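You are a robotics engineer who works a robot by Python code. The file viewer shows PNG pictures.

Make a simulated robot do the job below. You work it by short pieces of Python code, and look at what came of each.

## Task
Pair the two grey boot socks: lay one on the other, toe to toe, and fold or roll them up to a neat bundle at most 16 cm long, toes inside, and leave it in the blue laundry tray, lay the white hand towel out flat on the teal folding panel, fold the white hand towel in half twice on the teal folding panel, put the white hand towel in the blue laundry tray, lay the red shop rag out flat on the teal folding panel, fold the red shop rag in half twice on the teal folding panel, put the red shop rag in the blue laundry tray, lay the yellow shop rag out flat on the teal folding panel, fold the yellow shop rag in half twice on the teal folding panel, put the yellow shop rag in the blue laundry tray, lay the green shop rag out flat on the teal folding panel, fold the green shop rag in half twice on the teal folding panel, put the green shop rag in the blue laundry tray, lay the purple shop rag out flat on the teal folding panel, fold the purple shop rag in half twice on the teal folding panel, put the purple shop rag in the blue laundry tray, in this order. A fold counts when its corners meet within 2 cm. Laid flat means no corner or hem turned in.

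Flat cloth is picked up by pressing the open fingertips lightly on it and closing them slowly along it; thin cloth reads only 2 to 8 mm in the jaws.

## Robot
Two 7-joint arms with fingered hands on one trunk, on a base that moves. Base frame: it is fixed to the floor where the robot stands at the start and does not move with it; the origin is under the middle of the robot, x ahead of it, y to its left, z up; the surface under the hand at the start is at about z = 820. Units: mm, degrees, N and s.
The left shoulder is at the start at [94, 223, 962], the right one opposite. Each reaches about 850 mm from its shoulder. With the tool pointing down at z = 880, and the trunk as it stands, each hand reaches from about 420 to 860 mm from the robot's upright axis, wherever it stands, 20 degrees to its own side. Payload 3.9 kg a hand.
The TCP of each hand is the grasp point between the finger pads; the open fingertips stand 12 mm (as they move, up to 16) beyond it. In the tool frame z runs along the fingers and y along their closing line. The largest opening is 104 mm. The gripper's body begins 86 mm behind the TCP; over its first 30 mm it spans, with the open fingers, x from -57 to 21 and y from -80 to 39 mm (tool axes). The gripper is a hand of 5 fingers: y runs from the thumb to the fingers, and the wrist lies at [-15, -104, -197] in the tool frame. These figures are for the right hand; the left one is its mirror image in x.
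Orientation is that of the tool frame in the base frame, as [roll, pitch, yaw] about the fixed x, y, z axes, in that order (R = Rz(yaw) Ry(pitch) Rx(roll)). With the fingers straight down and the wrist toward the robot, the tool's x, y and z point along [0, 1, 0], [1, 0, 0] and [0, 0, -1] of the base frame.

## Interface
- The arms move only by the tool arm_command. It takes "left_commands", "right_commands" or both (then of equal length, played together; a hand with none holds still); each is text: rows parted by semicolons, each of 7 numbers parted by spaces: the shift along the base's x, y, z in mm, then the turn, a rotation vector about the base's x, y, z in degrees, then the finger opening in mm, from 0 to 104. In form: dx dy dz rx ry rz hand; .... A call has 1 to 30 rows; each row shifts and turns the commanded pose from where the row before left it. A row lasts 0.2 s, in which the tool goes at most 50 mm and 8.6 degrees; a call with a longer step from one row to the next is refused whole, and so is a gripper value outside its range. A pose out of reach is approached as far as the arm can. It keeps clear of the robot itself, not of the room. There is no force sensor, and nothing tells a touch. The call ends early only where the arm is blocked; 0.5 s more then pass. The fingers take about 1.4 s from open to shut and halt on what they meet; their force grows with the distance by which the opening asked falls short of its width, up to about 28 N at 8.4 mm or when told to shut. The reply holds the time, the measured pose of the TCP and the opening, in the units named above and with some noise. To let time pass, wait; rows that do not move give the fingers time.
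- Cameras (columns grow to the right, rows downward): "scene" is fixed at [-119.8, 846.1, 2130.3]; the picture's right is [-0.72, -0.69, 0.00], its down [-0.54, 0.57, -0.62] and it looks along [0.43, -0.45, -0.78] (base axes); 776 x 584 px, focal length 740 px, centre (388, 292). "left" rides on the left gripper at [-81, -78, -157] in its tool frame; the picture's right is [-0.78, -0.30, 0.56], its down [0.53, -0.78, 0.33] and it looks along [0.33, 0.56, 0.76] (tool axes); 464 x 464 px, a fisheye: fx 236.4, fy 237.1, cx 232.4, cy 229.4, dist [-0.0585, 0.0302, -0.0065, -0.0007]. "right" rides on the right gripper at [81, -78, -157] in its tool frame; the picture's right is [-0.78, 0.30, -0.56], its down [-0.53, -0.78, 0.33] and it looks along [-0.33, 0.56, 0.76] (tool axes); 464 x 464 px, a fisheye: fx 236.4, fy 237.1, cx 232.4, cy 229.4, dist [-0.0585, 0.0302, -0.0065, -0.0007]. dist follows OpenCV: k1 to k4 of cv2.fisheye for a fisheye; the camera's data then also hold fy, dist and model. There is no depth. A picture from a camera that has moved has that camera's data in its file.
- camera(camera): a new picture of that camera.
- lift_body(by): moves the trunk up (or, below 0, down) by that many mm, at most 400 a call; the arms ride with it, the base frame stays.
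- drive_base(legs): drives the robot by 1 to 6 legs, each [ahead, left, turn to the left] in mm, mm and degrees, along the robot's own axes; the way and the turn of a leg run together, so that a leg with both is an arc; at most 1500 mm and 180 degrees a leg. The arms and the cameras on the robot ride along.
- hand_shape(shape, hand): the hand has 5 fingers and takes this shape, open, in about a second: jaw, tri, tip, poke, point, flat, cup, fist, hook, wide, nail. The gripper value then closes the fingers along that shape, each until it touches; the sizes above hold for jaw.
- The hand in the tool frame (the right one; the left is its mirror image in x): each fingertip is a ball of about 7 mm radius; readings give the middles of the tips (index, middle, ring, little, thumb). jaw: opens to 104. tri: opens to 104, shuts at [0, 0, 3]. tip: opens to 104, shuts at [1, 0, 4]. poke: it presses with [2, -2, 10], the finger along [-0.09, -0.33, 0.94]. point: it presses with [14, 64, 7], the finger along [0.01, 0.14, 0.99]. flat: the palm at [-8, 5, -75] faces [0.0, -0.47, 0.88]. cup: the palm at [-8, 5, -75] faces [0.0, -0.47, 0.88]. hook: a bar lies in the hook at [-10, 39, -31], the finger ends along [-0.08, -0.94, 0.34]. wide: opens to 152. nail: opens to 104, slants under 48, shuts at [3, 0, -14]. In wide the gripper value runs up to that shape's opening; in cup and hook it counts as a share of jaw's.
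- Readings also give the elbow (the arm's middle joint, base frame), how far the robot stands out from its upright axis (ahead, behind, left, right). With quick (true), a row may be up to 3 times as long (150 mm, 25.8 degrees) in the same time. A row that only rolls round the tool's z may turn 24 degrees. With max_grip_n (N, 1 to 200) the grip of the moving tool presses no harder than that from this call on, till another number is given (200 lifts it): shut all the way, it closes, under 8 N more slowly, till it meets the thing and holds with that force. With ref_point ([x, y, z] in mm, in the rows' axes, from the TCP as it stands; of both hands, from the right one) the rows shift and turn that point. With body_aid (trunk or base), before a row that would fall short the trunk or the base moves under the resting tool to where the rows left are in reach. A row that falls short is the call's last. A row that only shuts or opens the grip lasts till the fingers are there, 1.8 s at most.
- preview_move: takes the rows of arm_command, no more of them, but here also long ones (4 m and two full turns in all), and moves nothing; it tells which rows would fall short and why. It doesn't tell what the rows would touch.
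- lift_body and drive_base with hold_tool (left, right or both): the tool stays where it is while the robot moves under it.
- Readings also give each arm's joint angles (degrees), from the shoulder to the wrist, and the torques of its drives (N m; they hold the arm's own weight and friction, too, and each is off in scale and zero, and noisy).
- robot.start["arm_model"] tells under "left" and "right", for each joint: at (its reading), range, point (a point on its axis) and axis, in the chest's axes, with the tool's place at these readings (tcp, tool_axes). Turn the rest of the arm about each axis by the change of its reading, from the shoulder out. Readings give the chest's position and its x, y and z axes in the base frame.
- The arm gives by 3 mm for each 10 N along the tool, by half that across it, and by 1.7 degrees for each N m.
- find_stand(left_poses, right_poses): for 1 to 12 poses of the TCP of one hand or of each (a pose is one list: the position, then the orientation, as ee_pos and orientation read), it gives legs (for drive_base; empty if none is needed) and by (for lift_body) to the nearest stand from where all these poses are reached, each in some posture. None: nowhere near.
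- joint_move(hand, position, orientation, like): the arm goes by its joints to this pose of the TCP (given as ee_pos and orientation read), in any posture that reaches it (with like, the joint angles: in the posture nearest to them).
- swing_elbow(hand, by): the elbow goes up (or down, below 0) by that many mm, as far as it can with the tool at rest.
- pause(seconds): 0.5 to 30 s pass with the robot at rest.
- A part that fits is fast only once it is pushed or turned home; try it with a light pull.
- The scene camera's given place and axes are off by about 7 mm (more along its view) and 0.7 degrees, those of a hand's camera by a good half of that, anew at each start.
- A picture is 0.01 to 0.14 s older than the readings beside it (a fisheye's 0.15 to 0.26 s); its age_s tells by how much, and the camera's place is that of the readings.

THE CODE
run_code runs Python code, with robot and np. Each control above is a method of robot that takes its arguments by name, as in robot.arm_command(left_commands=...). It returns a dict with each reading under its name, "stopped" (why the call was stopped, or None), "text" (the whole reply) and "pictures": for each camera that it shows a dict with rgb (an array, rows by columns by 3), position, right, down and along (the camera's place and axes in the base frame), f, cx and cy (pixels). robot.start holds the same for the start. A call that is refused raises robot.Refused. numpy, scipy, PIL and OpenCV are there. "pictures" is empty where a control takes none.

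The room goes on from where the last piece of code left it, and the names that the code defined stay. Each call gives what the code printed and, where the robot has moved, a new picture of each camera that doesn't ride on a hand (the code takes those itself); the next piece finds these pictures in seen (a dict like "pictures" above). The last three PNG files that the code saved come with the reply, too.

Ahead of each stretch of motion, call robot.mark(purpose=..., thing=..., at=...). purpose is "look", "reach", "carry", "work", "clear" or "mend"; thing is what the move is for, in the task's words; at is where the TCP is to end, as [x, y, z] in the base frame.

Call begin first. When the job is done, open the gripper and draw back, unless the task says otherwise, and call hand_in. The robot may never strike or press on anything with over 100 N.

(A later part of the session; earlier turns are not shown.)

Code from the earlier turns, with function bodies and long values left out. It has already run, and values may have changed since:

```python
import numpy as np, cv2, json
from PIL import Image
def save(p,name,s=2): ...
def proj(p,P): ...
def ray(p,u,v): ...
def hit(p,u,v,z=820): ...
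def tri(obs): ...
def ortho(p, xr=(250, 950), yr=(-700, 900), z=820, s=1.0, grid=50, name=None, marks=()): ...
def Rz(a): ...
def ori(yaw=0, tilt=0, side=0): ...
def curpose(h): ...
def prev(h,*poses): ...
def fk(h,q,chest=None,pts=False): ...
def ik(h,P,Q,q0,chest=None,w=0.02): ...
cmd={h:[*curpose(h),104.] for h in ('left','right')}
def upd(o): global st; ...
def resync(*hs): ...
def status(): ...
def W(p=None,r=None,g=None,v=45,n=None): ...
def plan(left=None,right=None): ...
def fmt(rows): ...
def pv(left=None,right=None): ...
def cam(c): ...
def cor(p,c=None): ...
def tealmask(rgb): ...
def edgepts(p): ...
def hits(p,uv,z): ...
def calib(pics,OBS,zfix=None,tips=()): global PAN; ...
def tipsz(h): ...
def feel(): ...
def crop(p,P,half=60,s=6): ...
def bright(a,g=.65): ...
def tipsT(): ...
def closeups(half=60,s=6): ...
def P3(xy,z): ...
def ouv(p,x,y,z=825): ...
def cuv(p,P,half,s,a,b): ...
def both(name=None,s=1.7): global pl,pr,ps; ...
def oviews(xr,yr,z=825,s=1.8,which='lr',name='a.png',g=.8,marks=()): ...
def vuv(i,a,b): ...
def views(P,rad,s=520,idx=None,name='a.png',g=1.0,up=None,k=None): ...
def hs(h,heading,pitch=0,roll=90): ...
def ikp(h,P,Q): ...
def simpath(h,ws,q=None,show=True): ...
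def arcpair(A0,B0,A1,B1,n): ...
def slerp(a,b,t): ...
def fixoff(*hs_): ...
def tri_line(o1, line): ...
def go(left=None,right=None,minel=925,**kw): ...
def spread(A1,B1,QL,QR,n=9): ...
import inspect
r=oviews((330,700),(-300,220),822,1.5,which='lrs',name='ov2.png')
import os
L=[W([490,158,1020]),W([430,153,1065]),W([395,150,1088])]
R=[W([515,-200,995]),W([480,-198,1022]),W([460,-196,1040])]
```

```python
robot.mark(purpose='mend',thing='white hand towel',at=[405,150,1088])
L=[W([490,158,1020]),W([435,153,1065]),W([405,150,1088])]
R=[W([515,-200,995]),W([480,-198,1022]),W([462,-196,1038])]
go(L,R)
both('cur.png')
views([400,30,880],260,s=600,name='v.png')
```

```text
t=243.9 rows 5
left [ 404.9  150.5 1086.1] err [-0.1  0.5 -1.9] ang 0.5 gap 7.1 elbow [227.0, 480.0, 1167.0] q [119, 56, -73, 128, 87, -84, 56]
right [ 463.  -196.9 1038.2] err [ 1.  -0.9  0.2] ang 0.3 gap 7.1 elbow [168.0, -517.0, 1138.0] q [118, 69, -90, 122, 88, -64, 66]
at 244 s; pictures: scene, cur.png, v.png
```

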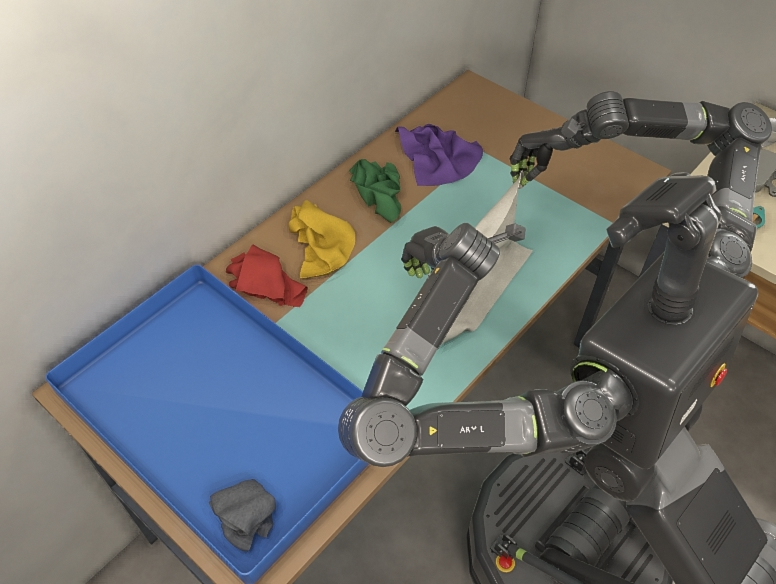

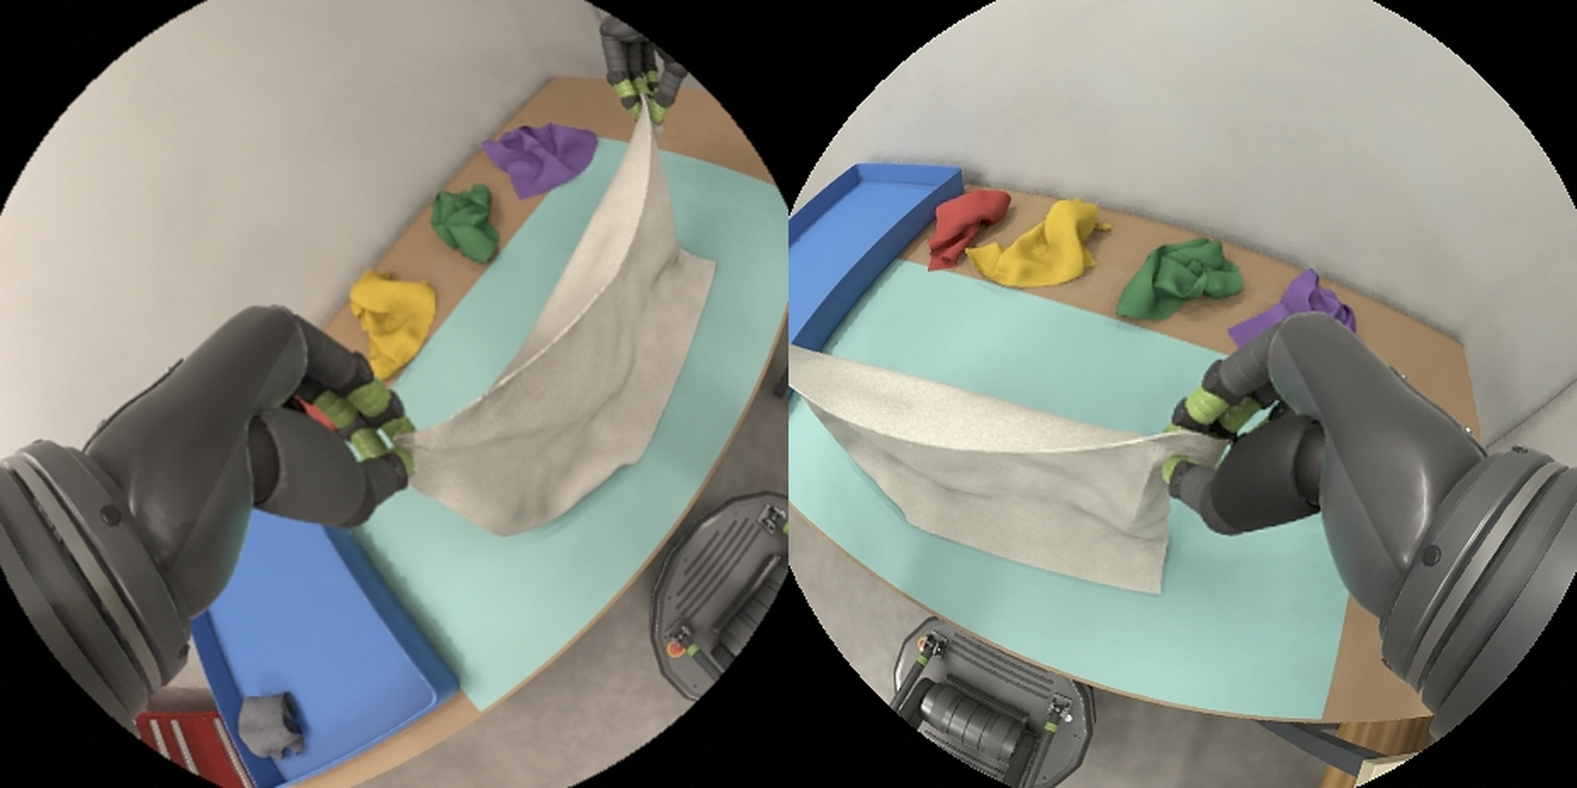

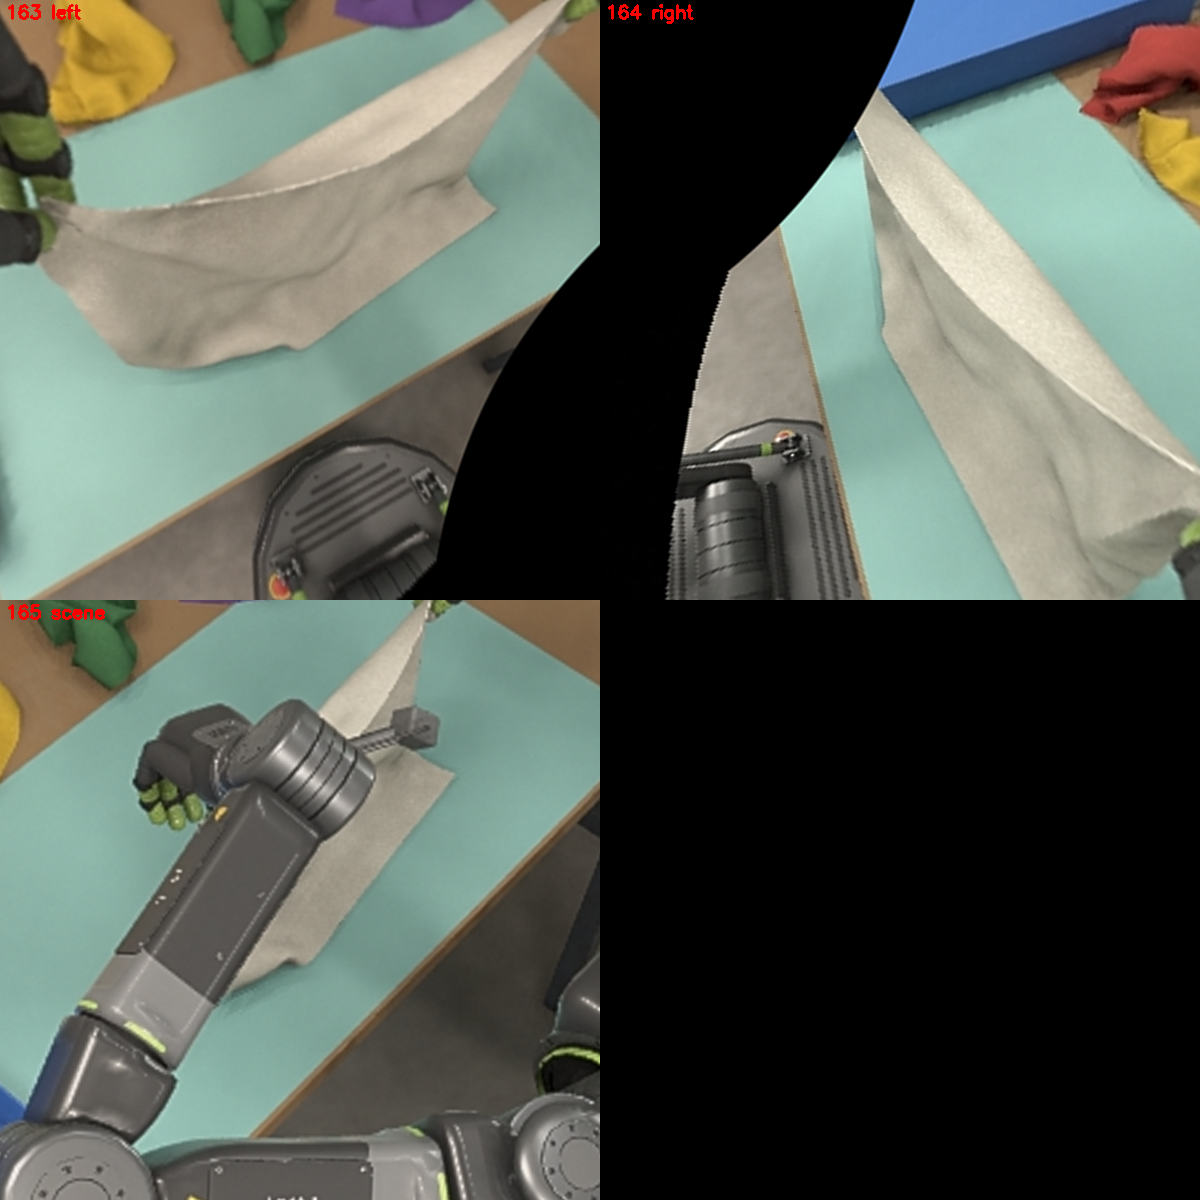

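```python
m=robot.start['arm_model']['left'];print([j['range'] for j in (m['joints'] if 'joints' in m else m)] if not isinstance(m,dict) or 'joints' in m else m)
for yaw,tilt in ((-20,5),(-20,15),(-35,5),(-35,15),(-45,10)):
    for x in (370,350,330):
        L=[W([x,160,1125],ori(yaw,tilt))]
        print(yaw,tilt,x,pv(L,None)[:100]);simpath('left',L)
```

```text
{'at': [133.43, 38.51, -57.85, 91.82, 81.48, -115.33, 48.98], 'range': [[-66.0, 170.0], [-23.0, 147.0], [-147.0, 147.0], [2.0, 144.0], [-164.0, 164.0], [-115.0, 115.0], [-172.0, 172.0]], 'point': [[37.3, 153.6, 0.1], [37.3, 223.1, 0.1], [93.0, 284.3, 53.1], [223.3, 413.8, 191.8], [234.4, 359.8, 273.8], [233.8, 219.6, 424.2], [278.5, 219.6, 392.2]], 'axis': [[0.0, -1.0, 0.0], [-0.6894, 0.0, 0.7244], [-0.5669, -0.6226, -0.5394], [0.8237, -0.4164, -0.385], [0.0029, 0.682, -0.7314], [-0.4388, -0.6563, -0.6138], [-0.8134, -0.0001, 0.5817]], 'slides': [False, False, False, False, False, False, False], 'tcp': [392.5, 204.6, 267.3], 'tool_axes': [[-0.0001, 1.0, 0.0], [0.9541, 0.0001, 0.2996], [0.2996, 0.0, -0.9541]]}
-20 5 370 every row is in reach
left maxerr 0 min elbow z 1178 min wrist z 1294 q [124, 57, -68, 128, 95, -90, 55] elbow [214.0, 486.0, 1184.0] wrist [261.0, 216.0, 1312.0]
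-20 5 350 every row is in reach
left maxerr 0 min elbow z 1179 min wrist z 1294 q [126, 58, -68, 131, 98, -91, 58] elbow [205.0, 490.0, 1188.0] wrist [241.0, 216.0, 1312.0]
-20 5 330 every row is in reach
left maxerr 0 min elbow z 1180 min wrist z 1294 q [128, 58, -67, 133, 101, -92, 60] elbow [199.0, 492.0, 1191.0] wrist [221.0, 216.0, 1312.0]
-20 15 370 every row is in reach
left maxerr 0 min elbow z 1171 min wrist z 1283 q [124, 62, -68, 136, 88, -84, 59] elbow [192.0, 503.0, 1172.0] wrist [232.0, 226.0, 1288.0]
-20 15 350 every row is in reach
left maxerr 0 min elbow z 1173 min wrist z 1283 q [125, 63, -66, 138, 91, -85, 61] elbow [185.0, 506.0, 1175.0] wrist [212.0, 226.0, 1288.0]
-20 15 330 every row is in reach
left maxerr 0 min elbow z 1174 min wrist z 1283 q [127, 63, -65, 141, 94, -86, 63] elbow [179.0, 508.0, 1178.0] wrist [192.0, 226.0, 1288.0]
-35 5 370 every row is in reach
left maxerr 0 min elbow z 1167 min wrist z 1294 q [120, 60, -67, 125, 102, -83, 37] elbow [205.0, 497.0, 1167.0] wrist [279.0, 242.0, 1312.0]
-35 5 350 every row is in reach
left maxerr 0 min elbow z 1168 min wrist z 1294 q [122, 61, -65, 128, 104, -84, 40] elbow [197.0, 501.0, 1168.0] wrist [259.0, 242.0, 1312.0]
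-35 5 330 every row is in reach
left maxerr 0 min elbow z 1170 min wrist z 1294 q [123, 62, -64, 131, 106, -85, 42] elbow [190.0, 505.0, 1170.0] wrist [239.0, 242.0, 1312.0]
-35 15 370 every row is in reach
left maxerr 0 min elbow z 1150 min wrist z 1280 q [119, 67, -65, 132, 97, -74, 38] elbow [175.0, 517.0, 1150.0] wrist [254.0, 259.0, 1288.0]
-35 15 350 every row is in reach
left maxerr 0 min elbow z 1150 min wrist z 1280 q [120, 68, -64, 135, 99, -75, 41] elbow [166.0, 520.0, 1150.0] wrist [234.0, 259.0, 1288.0]
-35 15 330 every row is in reach
left maxerr 0 min elbow z 1151 min wrist z 1280 q [122, 70, -62, 138, 101, -76, 43] elbow [158.0, 524.0, 1151.0] wrist [214.0, 259.0, 1288.0]
-45 10 370 every row is in reach
left maxerr 0 min elbow z 1148 min wrist z 1282 q [116, 65, -64, 125, 105, -75, 25] elbow [188.0, 511.0, 1148.0] wrist [284.0, 268.0, 1301.0]
-45 10 350 every row is in reach
left maxerr 0 min elbow z 1149 min wrist z 1282 q [117, 66, -63, 129, 107, -76, 27] elbow [179.0, 515.0, 1149.0] wrist [264.0, 268.0, 1301.0]
-45 10 330 every row is in reach
left maxerr 0 min elbow z 1149 min wrist z 1282 q [119, 68, -62, 131, 109, -76, 29] elbow [170.0, 519.0, 1149.0] wrist [244.0, 268.0, 1301.0]
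at 244 s; pictures: scene
```

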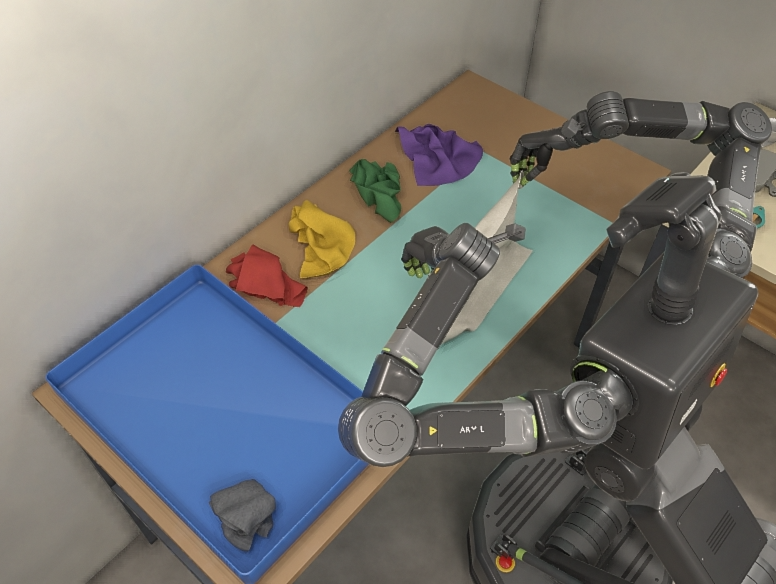

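```python
robot.mark(purpose='mend',thing='white hand towel',at=[350,152,1135])
L=[W([385,152,1120]),W([350,152,1135])]
R=[W([440,-201,1066]),W([415,-205,1085])]
go(L,R)
both('cur.png')
views([380,30,900],260,s=520,name='v.png')
```

```text
t=245.4 rows 2
left [ 348.7  154.2 1133.1] err [-1.3  2.2 -1.9] ang 0.5 gap 7.1 elbow [210.0, 485.0, 1195.0] q [127, 56, -67, 130, 99, -92, 59]
right [ 413.6 -206.8 1083.5] err [-1.4 -1.8 -1.5] ang 0.3 gap 7.1 elbow [143.0, -530.0, 1146.0] q [127, 73, -87, 126, 96, -71, 66]
at 246 s; pictures: scene, cur.png, v.png
```

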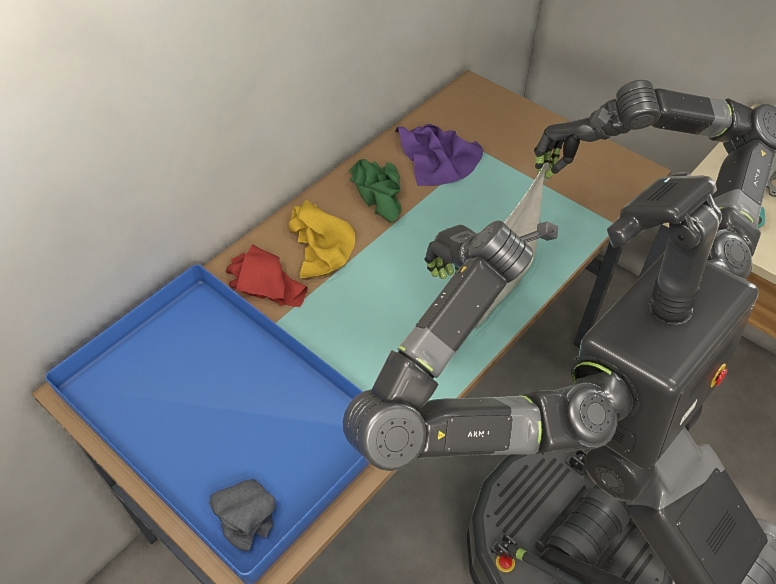

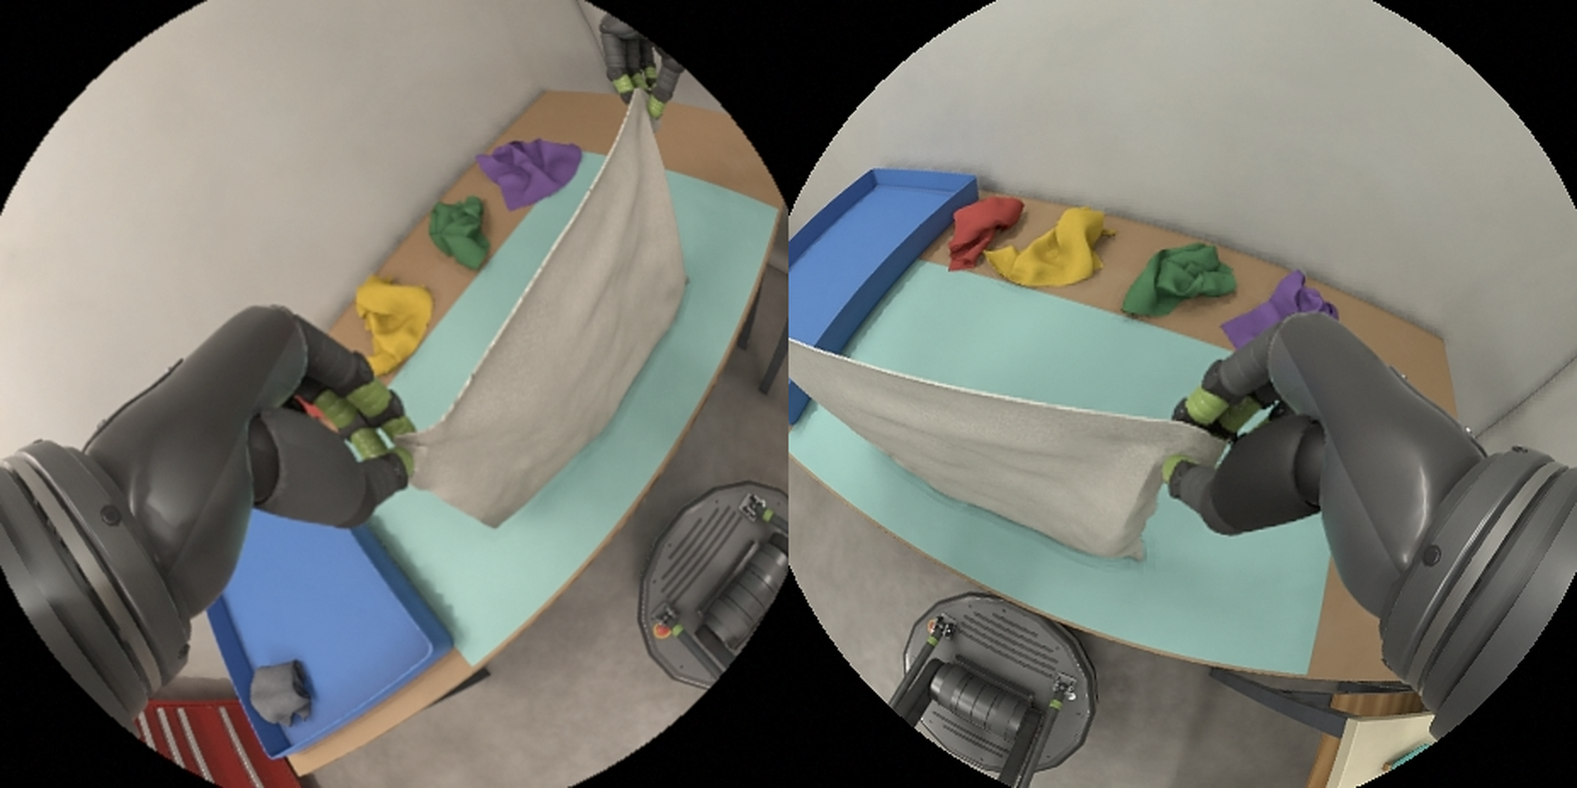

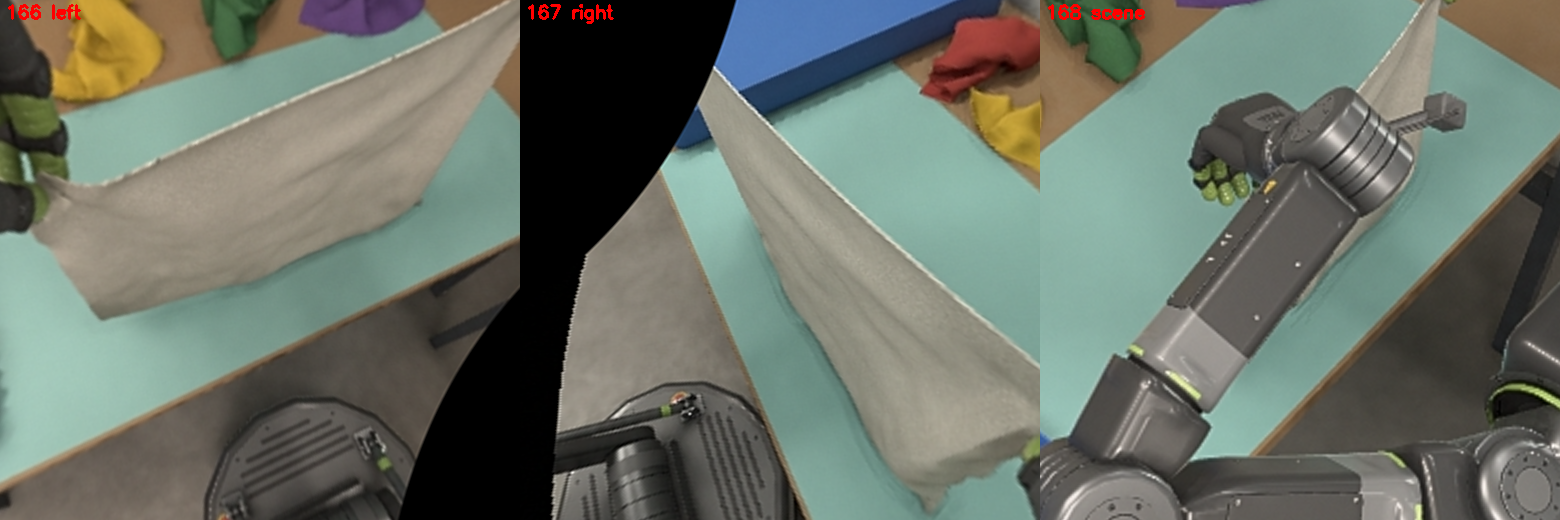

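```python
robot.mark(purpose='carry',thing='white hand towel',at=[560,155,978])
L=[W([385,153,1112]),W([428,154,1098]),W([468,155,1074]),W([500,155,1044]),W([530,155,1011]),W([560,155,978])]
R=[W([438,-205,1080]),W([465,-206,1072]),W([490,-207,1056]),W([513,-207,1034]),W([537,-207,1007]),W([562,-207,978])]
for w in L+R: w['v']=49
go(L,R)
both('cur.png')
oviews((330,700),(-300,220),822,1.2,which='lrs',name='ov.png')
```

```text
t=248.7 rows 6
left [557.8 155.2 978.3] err [-2.2  0.2  0.3] ang 0.4 gap 7.1 elbow [274.0, 457.0, 1112.0] q [102, 49, -83, 107, 70, -67, 42]
right [ 561.5 -209.7  978.2] err [-0.5 -2.7  0.2] ang 0.3 gap 7.1 elbow [219.0, -496.0, 1127.0] q [110, 60, -95, 103, 86, -52, 55]
at 249 s; pictures: scene, cur.png, ov.png
```

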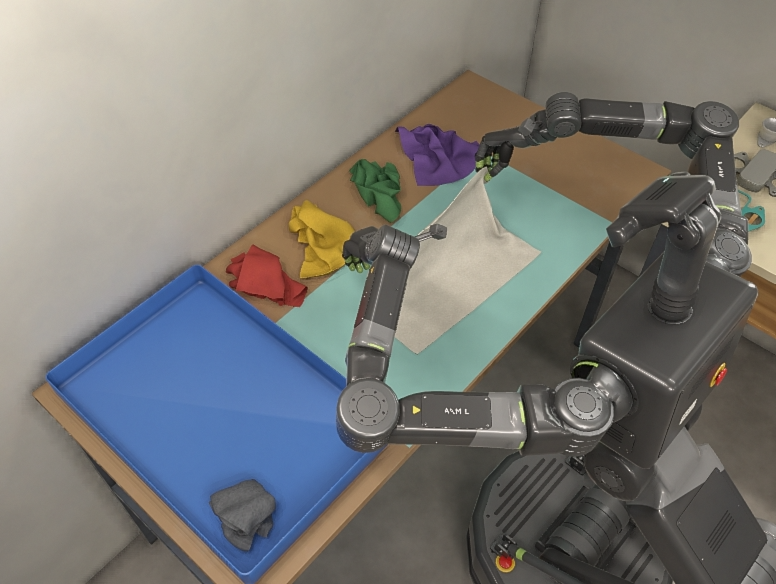

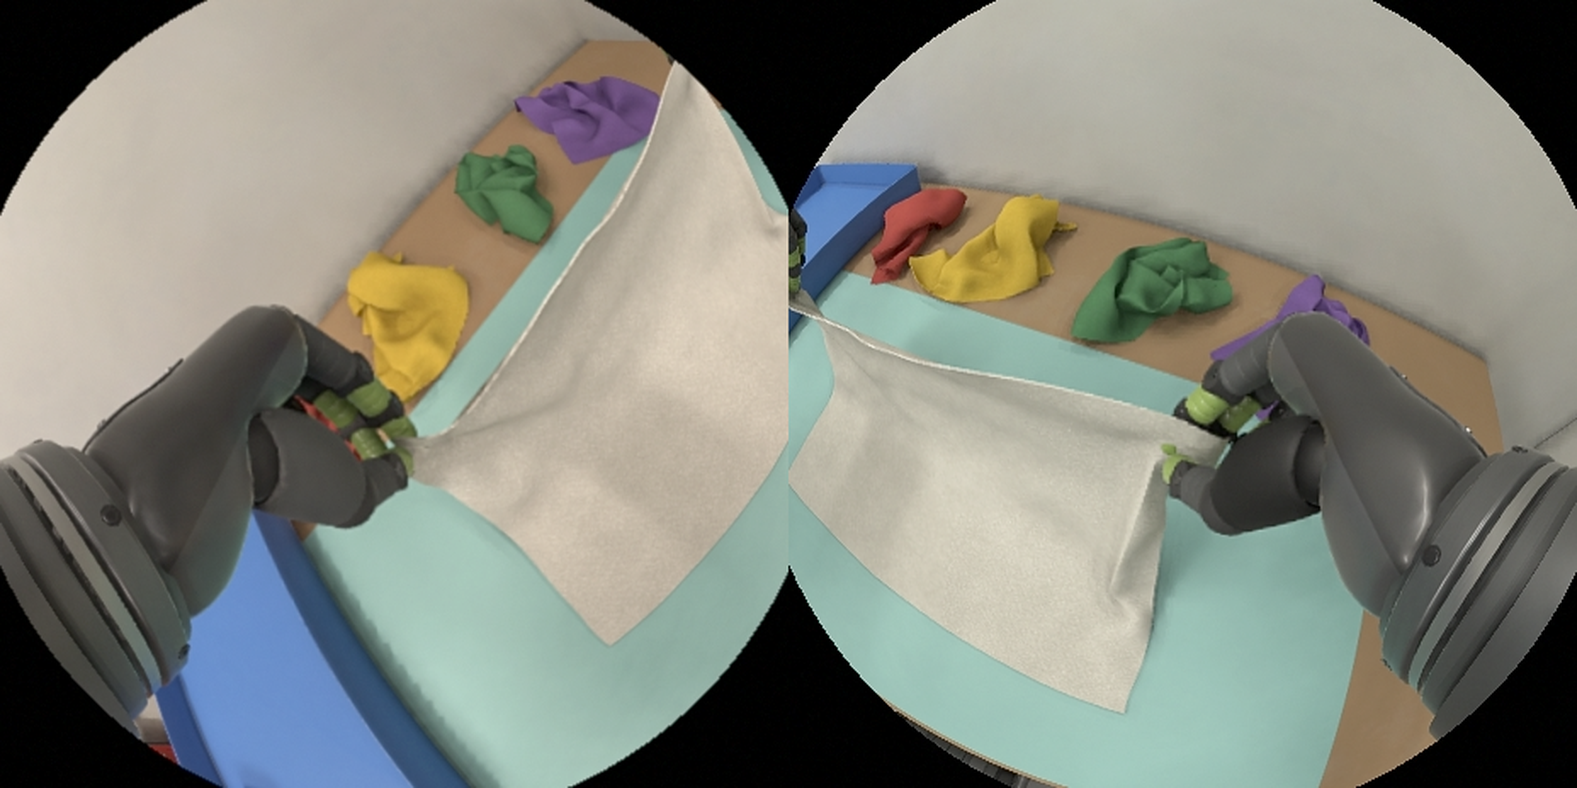

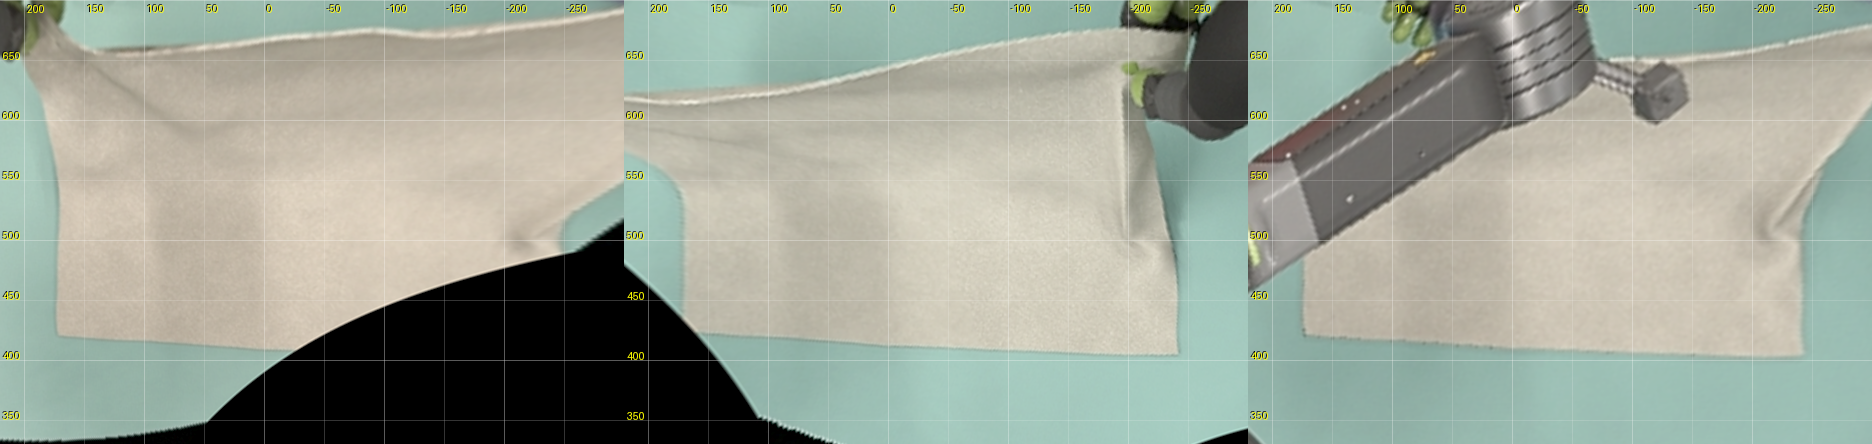

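```python
oviews((620,960),(-470,380),824,1.15,which='rs',name='ov.png')
oviews((620,960),(-470,380),824,1.15,which='l',name='ov3.png')
print(cmd['left'][0],cmd['right'][0]);tipsT()
```

```text
[560. 155. 978.] [ 562. -207.  978.]
[[-6.7, 9.1, 3.4], [11.3, 8.7, 1.4], [28.3, 6.5, 0.4], [42.6, 8.0, -12.2], [0.3, -3.0, 1.1]] [[6.1, 8.0, 2.6], [-10.9, 9.4, 3.2], [-26.8, 6.4, -0.1], [-43.2, 7.5, -11.7], [0.0, -4.8, 0.6]]
at 249 s; pictures: ov.png, ov3.png
```

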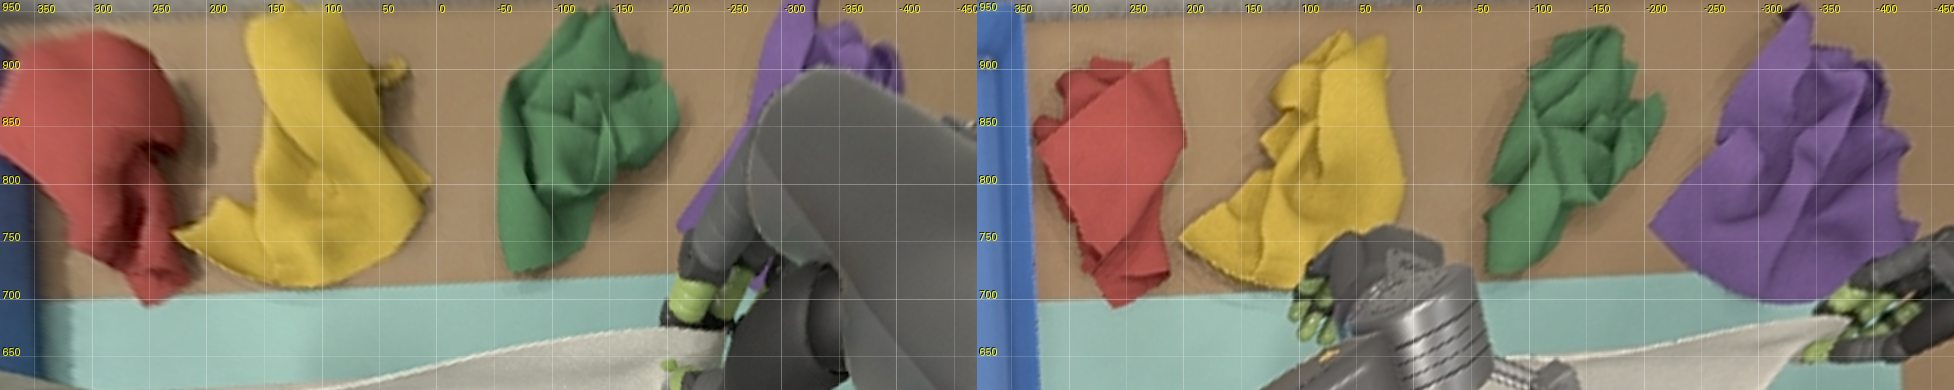

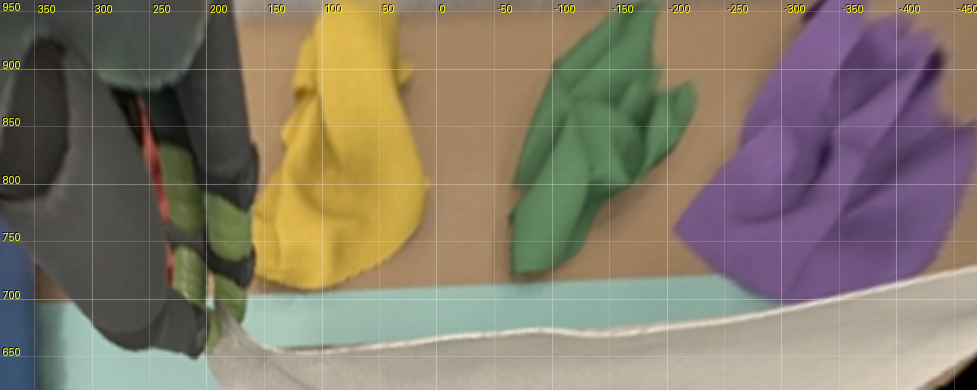

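```python
L=[W([596,152,940]),W([629,149,903]),W([658,147,871]),W([680,145,850])]
R=[W([588,-211,942]),W([615,-214,905]),W([640,-217,872]),W([659,-220,850])]
for w in L+R: w['v']=50
print(pv(L,R));simpath('left',L);simpath('right',R)
robot.mark(purpose='carry',thing='white hand towel',at=[680,145,850])
go(L,R)
both('cur.png')
oviews((380,760),(-300,220),822,1.2,which='lrs',name='ov.png')
```

```text
every row is in reach
left maxerr 0 min elbow z 1060 min wrist z 1037 q [91, 33, -90, 73, 67, -47, 29] elbow [330.0, 382.0, 1060.0] wrist [571.0, 201.0, 1037.0]
right maxerr 0 min elbow z 1072 min wrist z 1022 q [94, 46, -97, 75, 90, -37, 38] elbow [285.0, -446.0, 1072.0] wrist [555.0, -317.0, 1022.0]
t=251.0 rows 5
left [678.  145.  851.3] err [-2.   0.   1.3] ang 0.4 gap 7.1 elbow [327.0, 389.0, 1055.0] q [90, 34, -87, 75, 66, -49, 29]
right [ 660.3 -222.5  851.6] err [ 1.3 -2.5  1.6] ang 0.3 gap 7.1 elbow [286.0, -447.0, 1072.0] q [94, 47, -97, 76, 90, -37, 38]
at 251 s; pictures: scene, cur.png, ov.png
```

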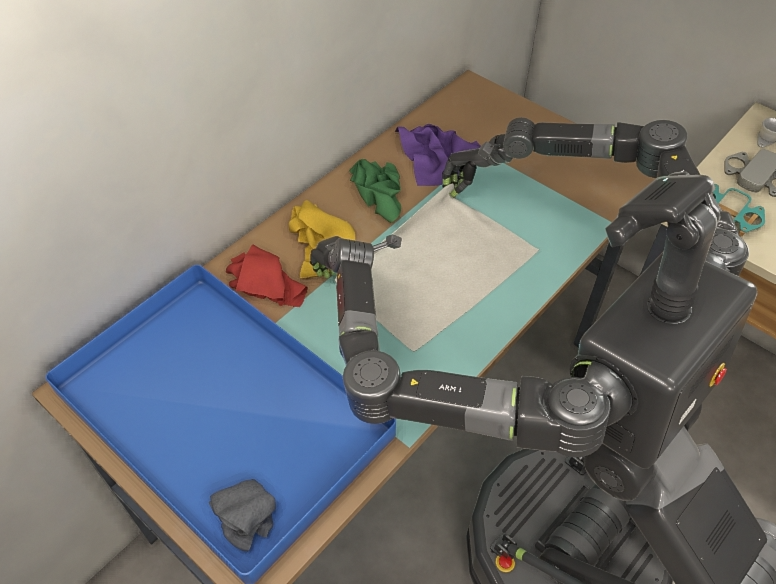

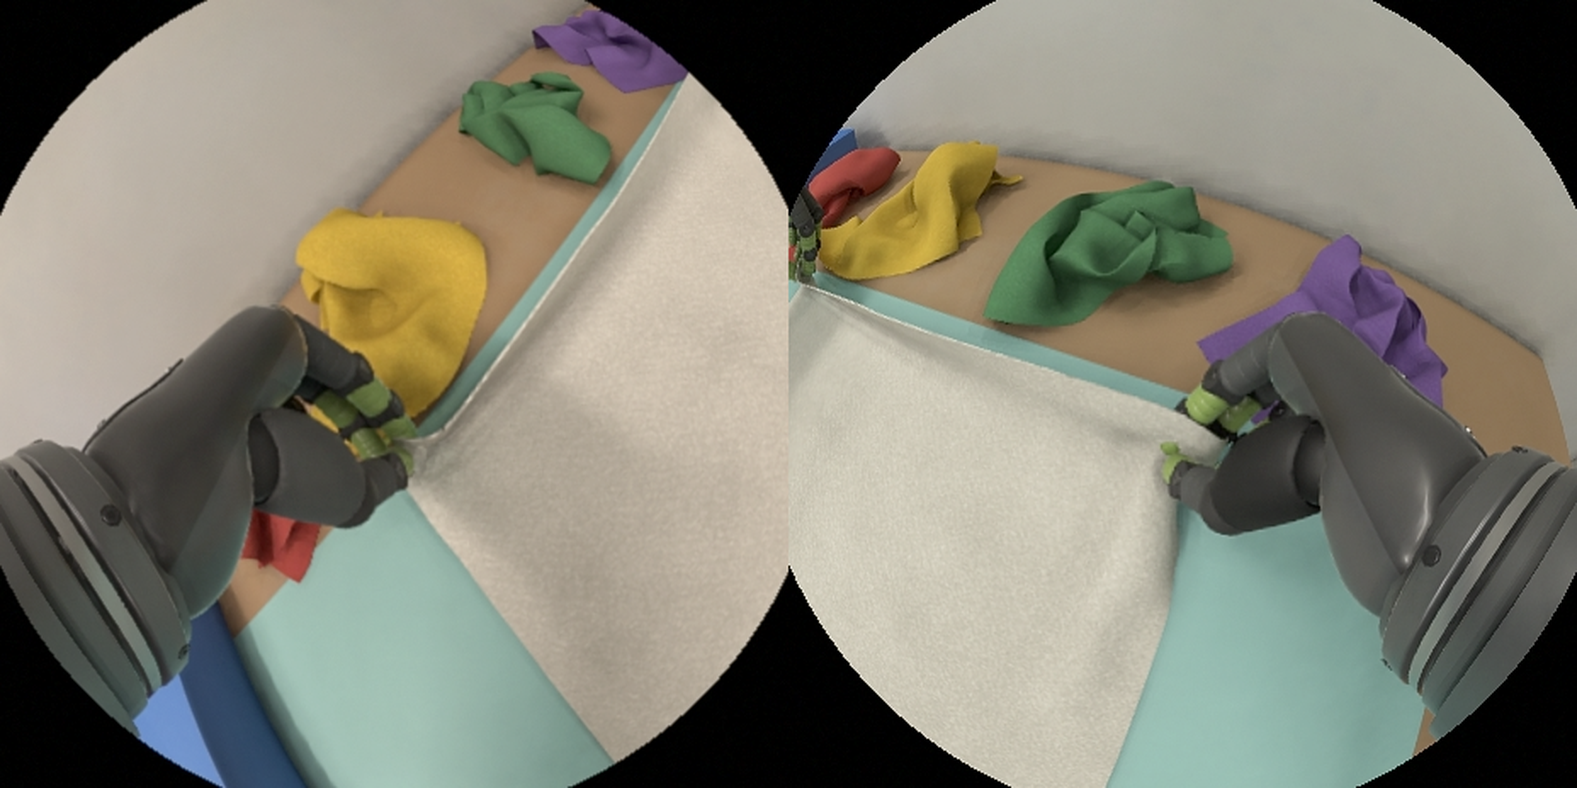

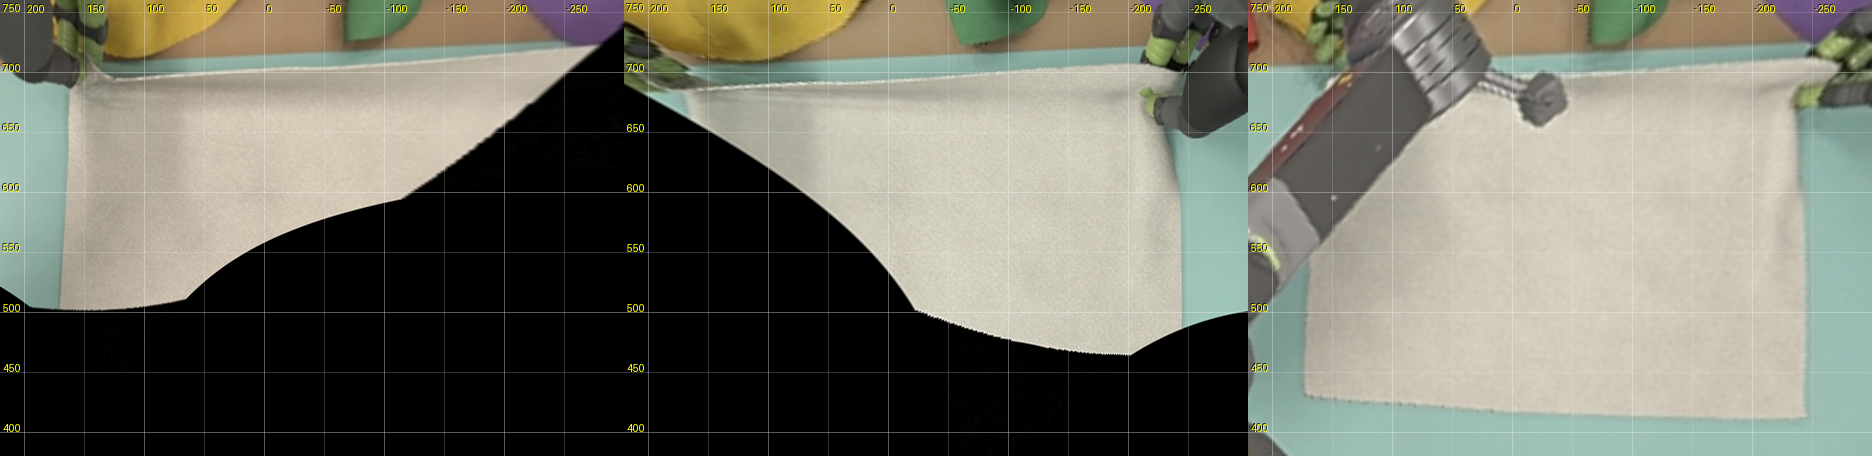

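```python
robot.mark(purpose='clear',thing='white hand towel',at=[690,185,890])
L=[W([683,146,847],g=34,n=3),W(n=1),W([690,165,860],g=36,v=25),W([690,190,895],g=40),W([640,185,925],ori(-12,3),g=48),W([565,165,915],ori(-2,2),g=56)]
R=[W([661,-221,847],g=34,n=3),W(n=1),W([664,-242,860],g=36,v=25),W([664,-265,895],g=40),W([625,-255,925],slerp(cmd['right'][1],ori(-2,2),.5),g=48),W([552,-235,915],ori(-2,2),g=56)]
print(pv(L,R));simpath('left',L);simpath('right',R)
go(L,R)
both('cur.png')
oviews((380,760),(-300,220),822,1.2,which='lrs',name='ov.png')
```

```text
every row is in reach
left maxerr 0 min elbow z 1052 min wrist z 1034 q [97, 45, -86, 106, 57, -74, 63] elbow [292.0, 439.0, 1090.0] wrist [454.0, 184.0, 1108.0]
right maxerr 0 min elbow z 1071 min wrist z 1019 q [109, 55, -101, 110, 61, -66, 65] elbow [248.0, -480.0, 1127.0] wrist [440.0, -246.0, 1109.0]
t=253.7 rows 10
left [565.  165.9 914.6] err [ 0.   0.9 -0.4] ang 0.4 gap 55.0 elbow [289.0, 441.0, 1095.0] q [97, 45, -88, 106, 56, -73, 64]
right [ 555.5 -238.2  917.1] err [ 3.5 -3.2  2.1] ang 0.2 gap 55.0 elbow [244.0, -481.0, 1136.0] q [110, 55, -104, 109, 62, -65, 65]
at 254 s; pictures: scene, cur.png, ov.png
```

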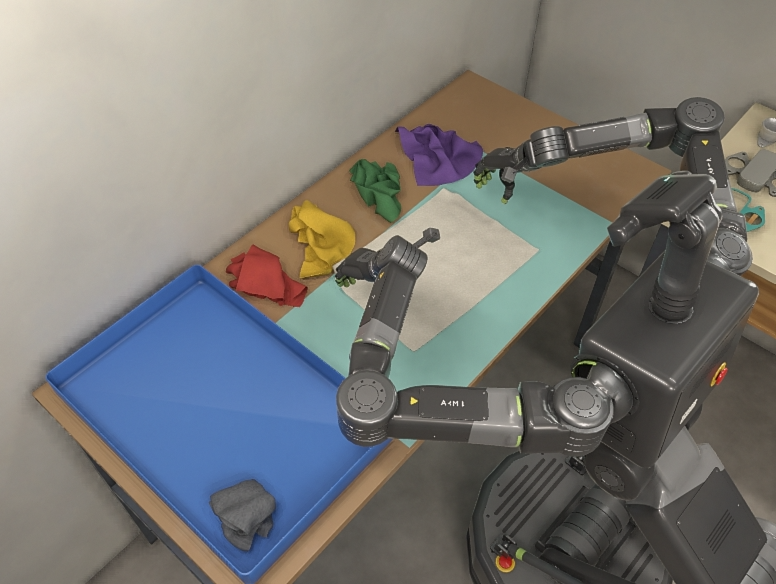

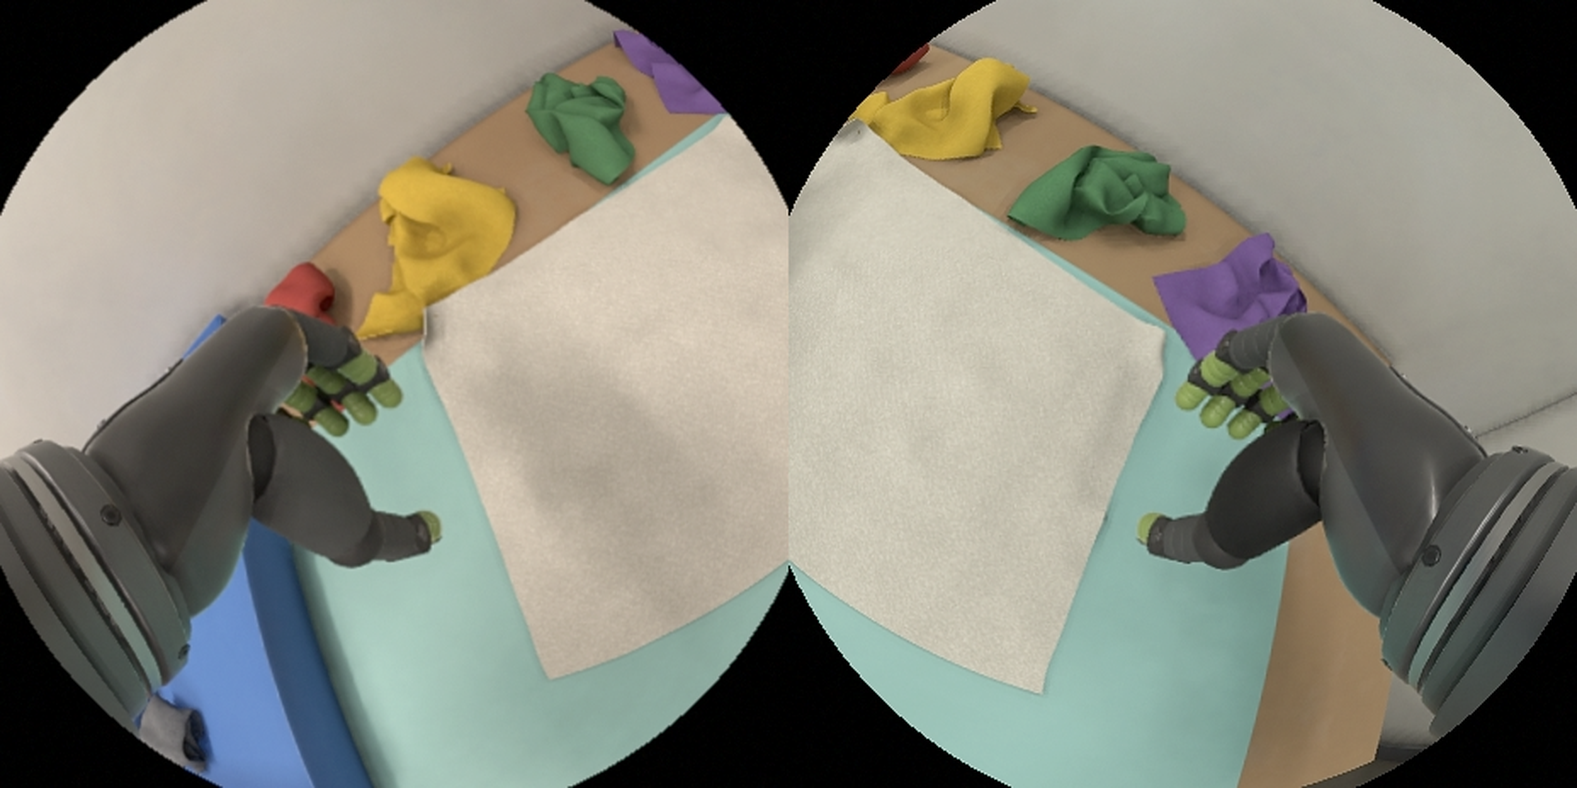

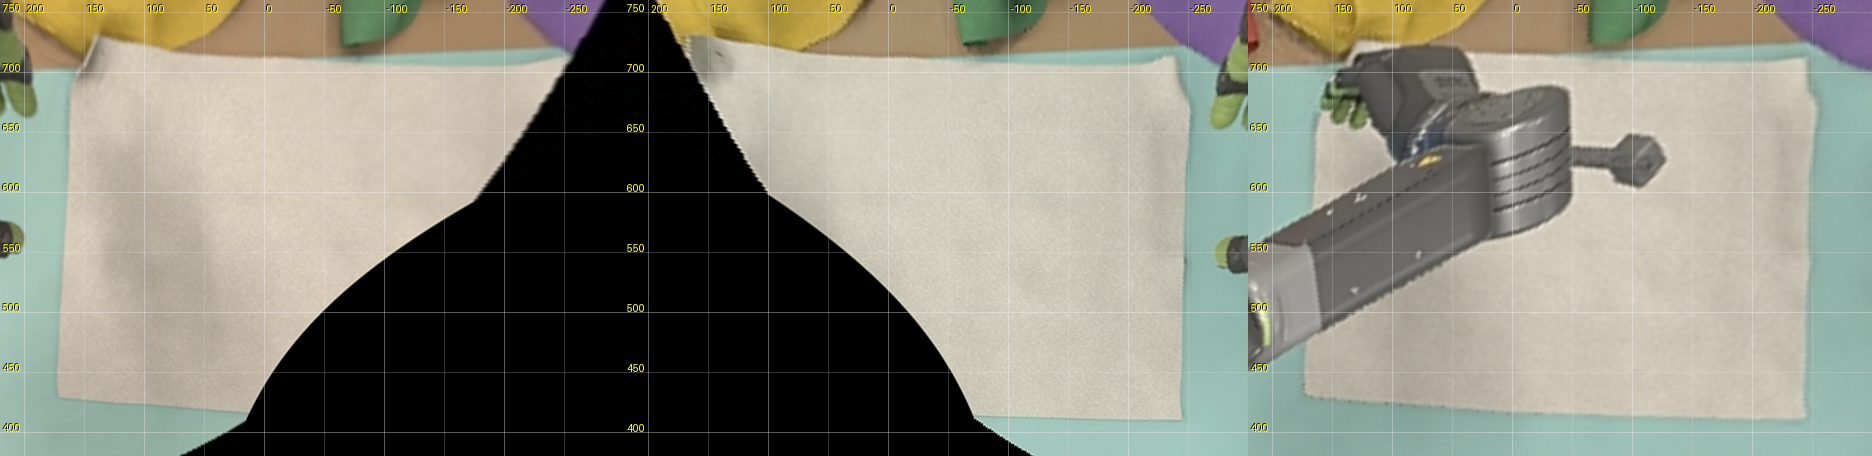

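```python
views([705,148,828],45,s=520,name='v.png',g=1.2)
views([695,-240,828],45,s=520,name='v2.png',g=1.2)
```

```text
at 254 s; pictures: v.png, v2.png
```

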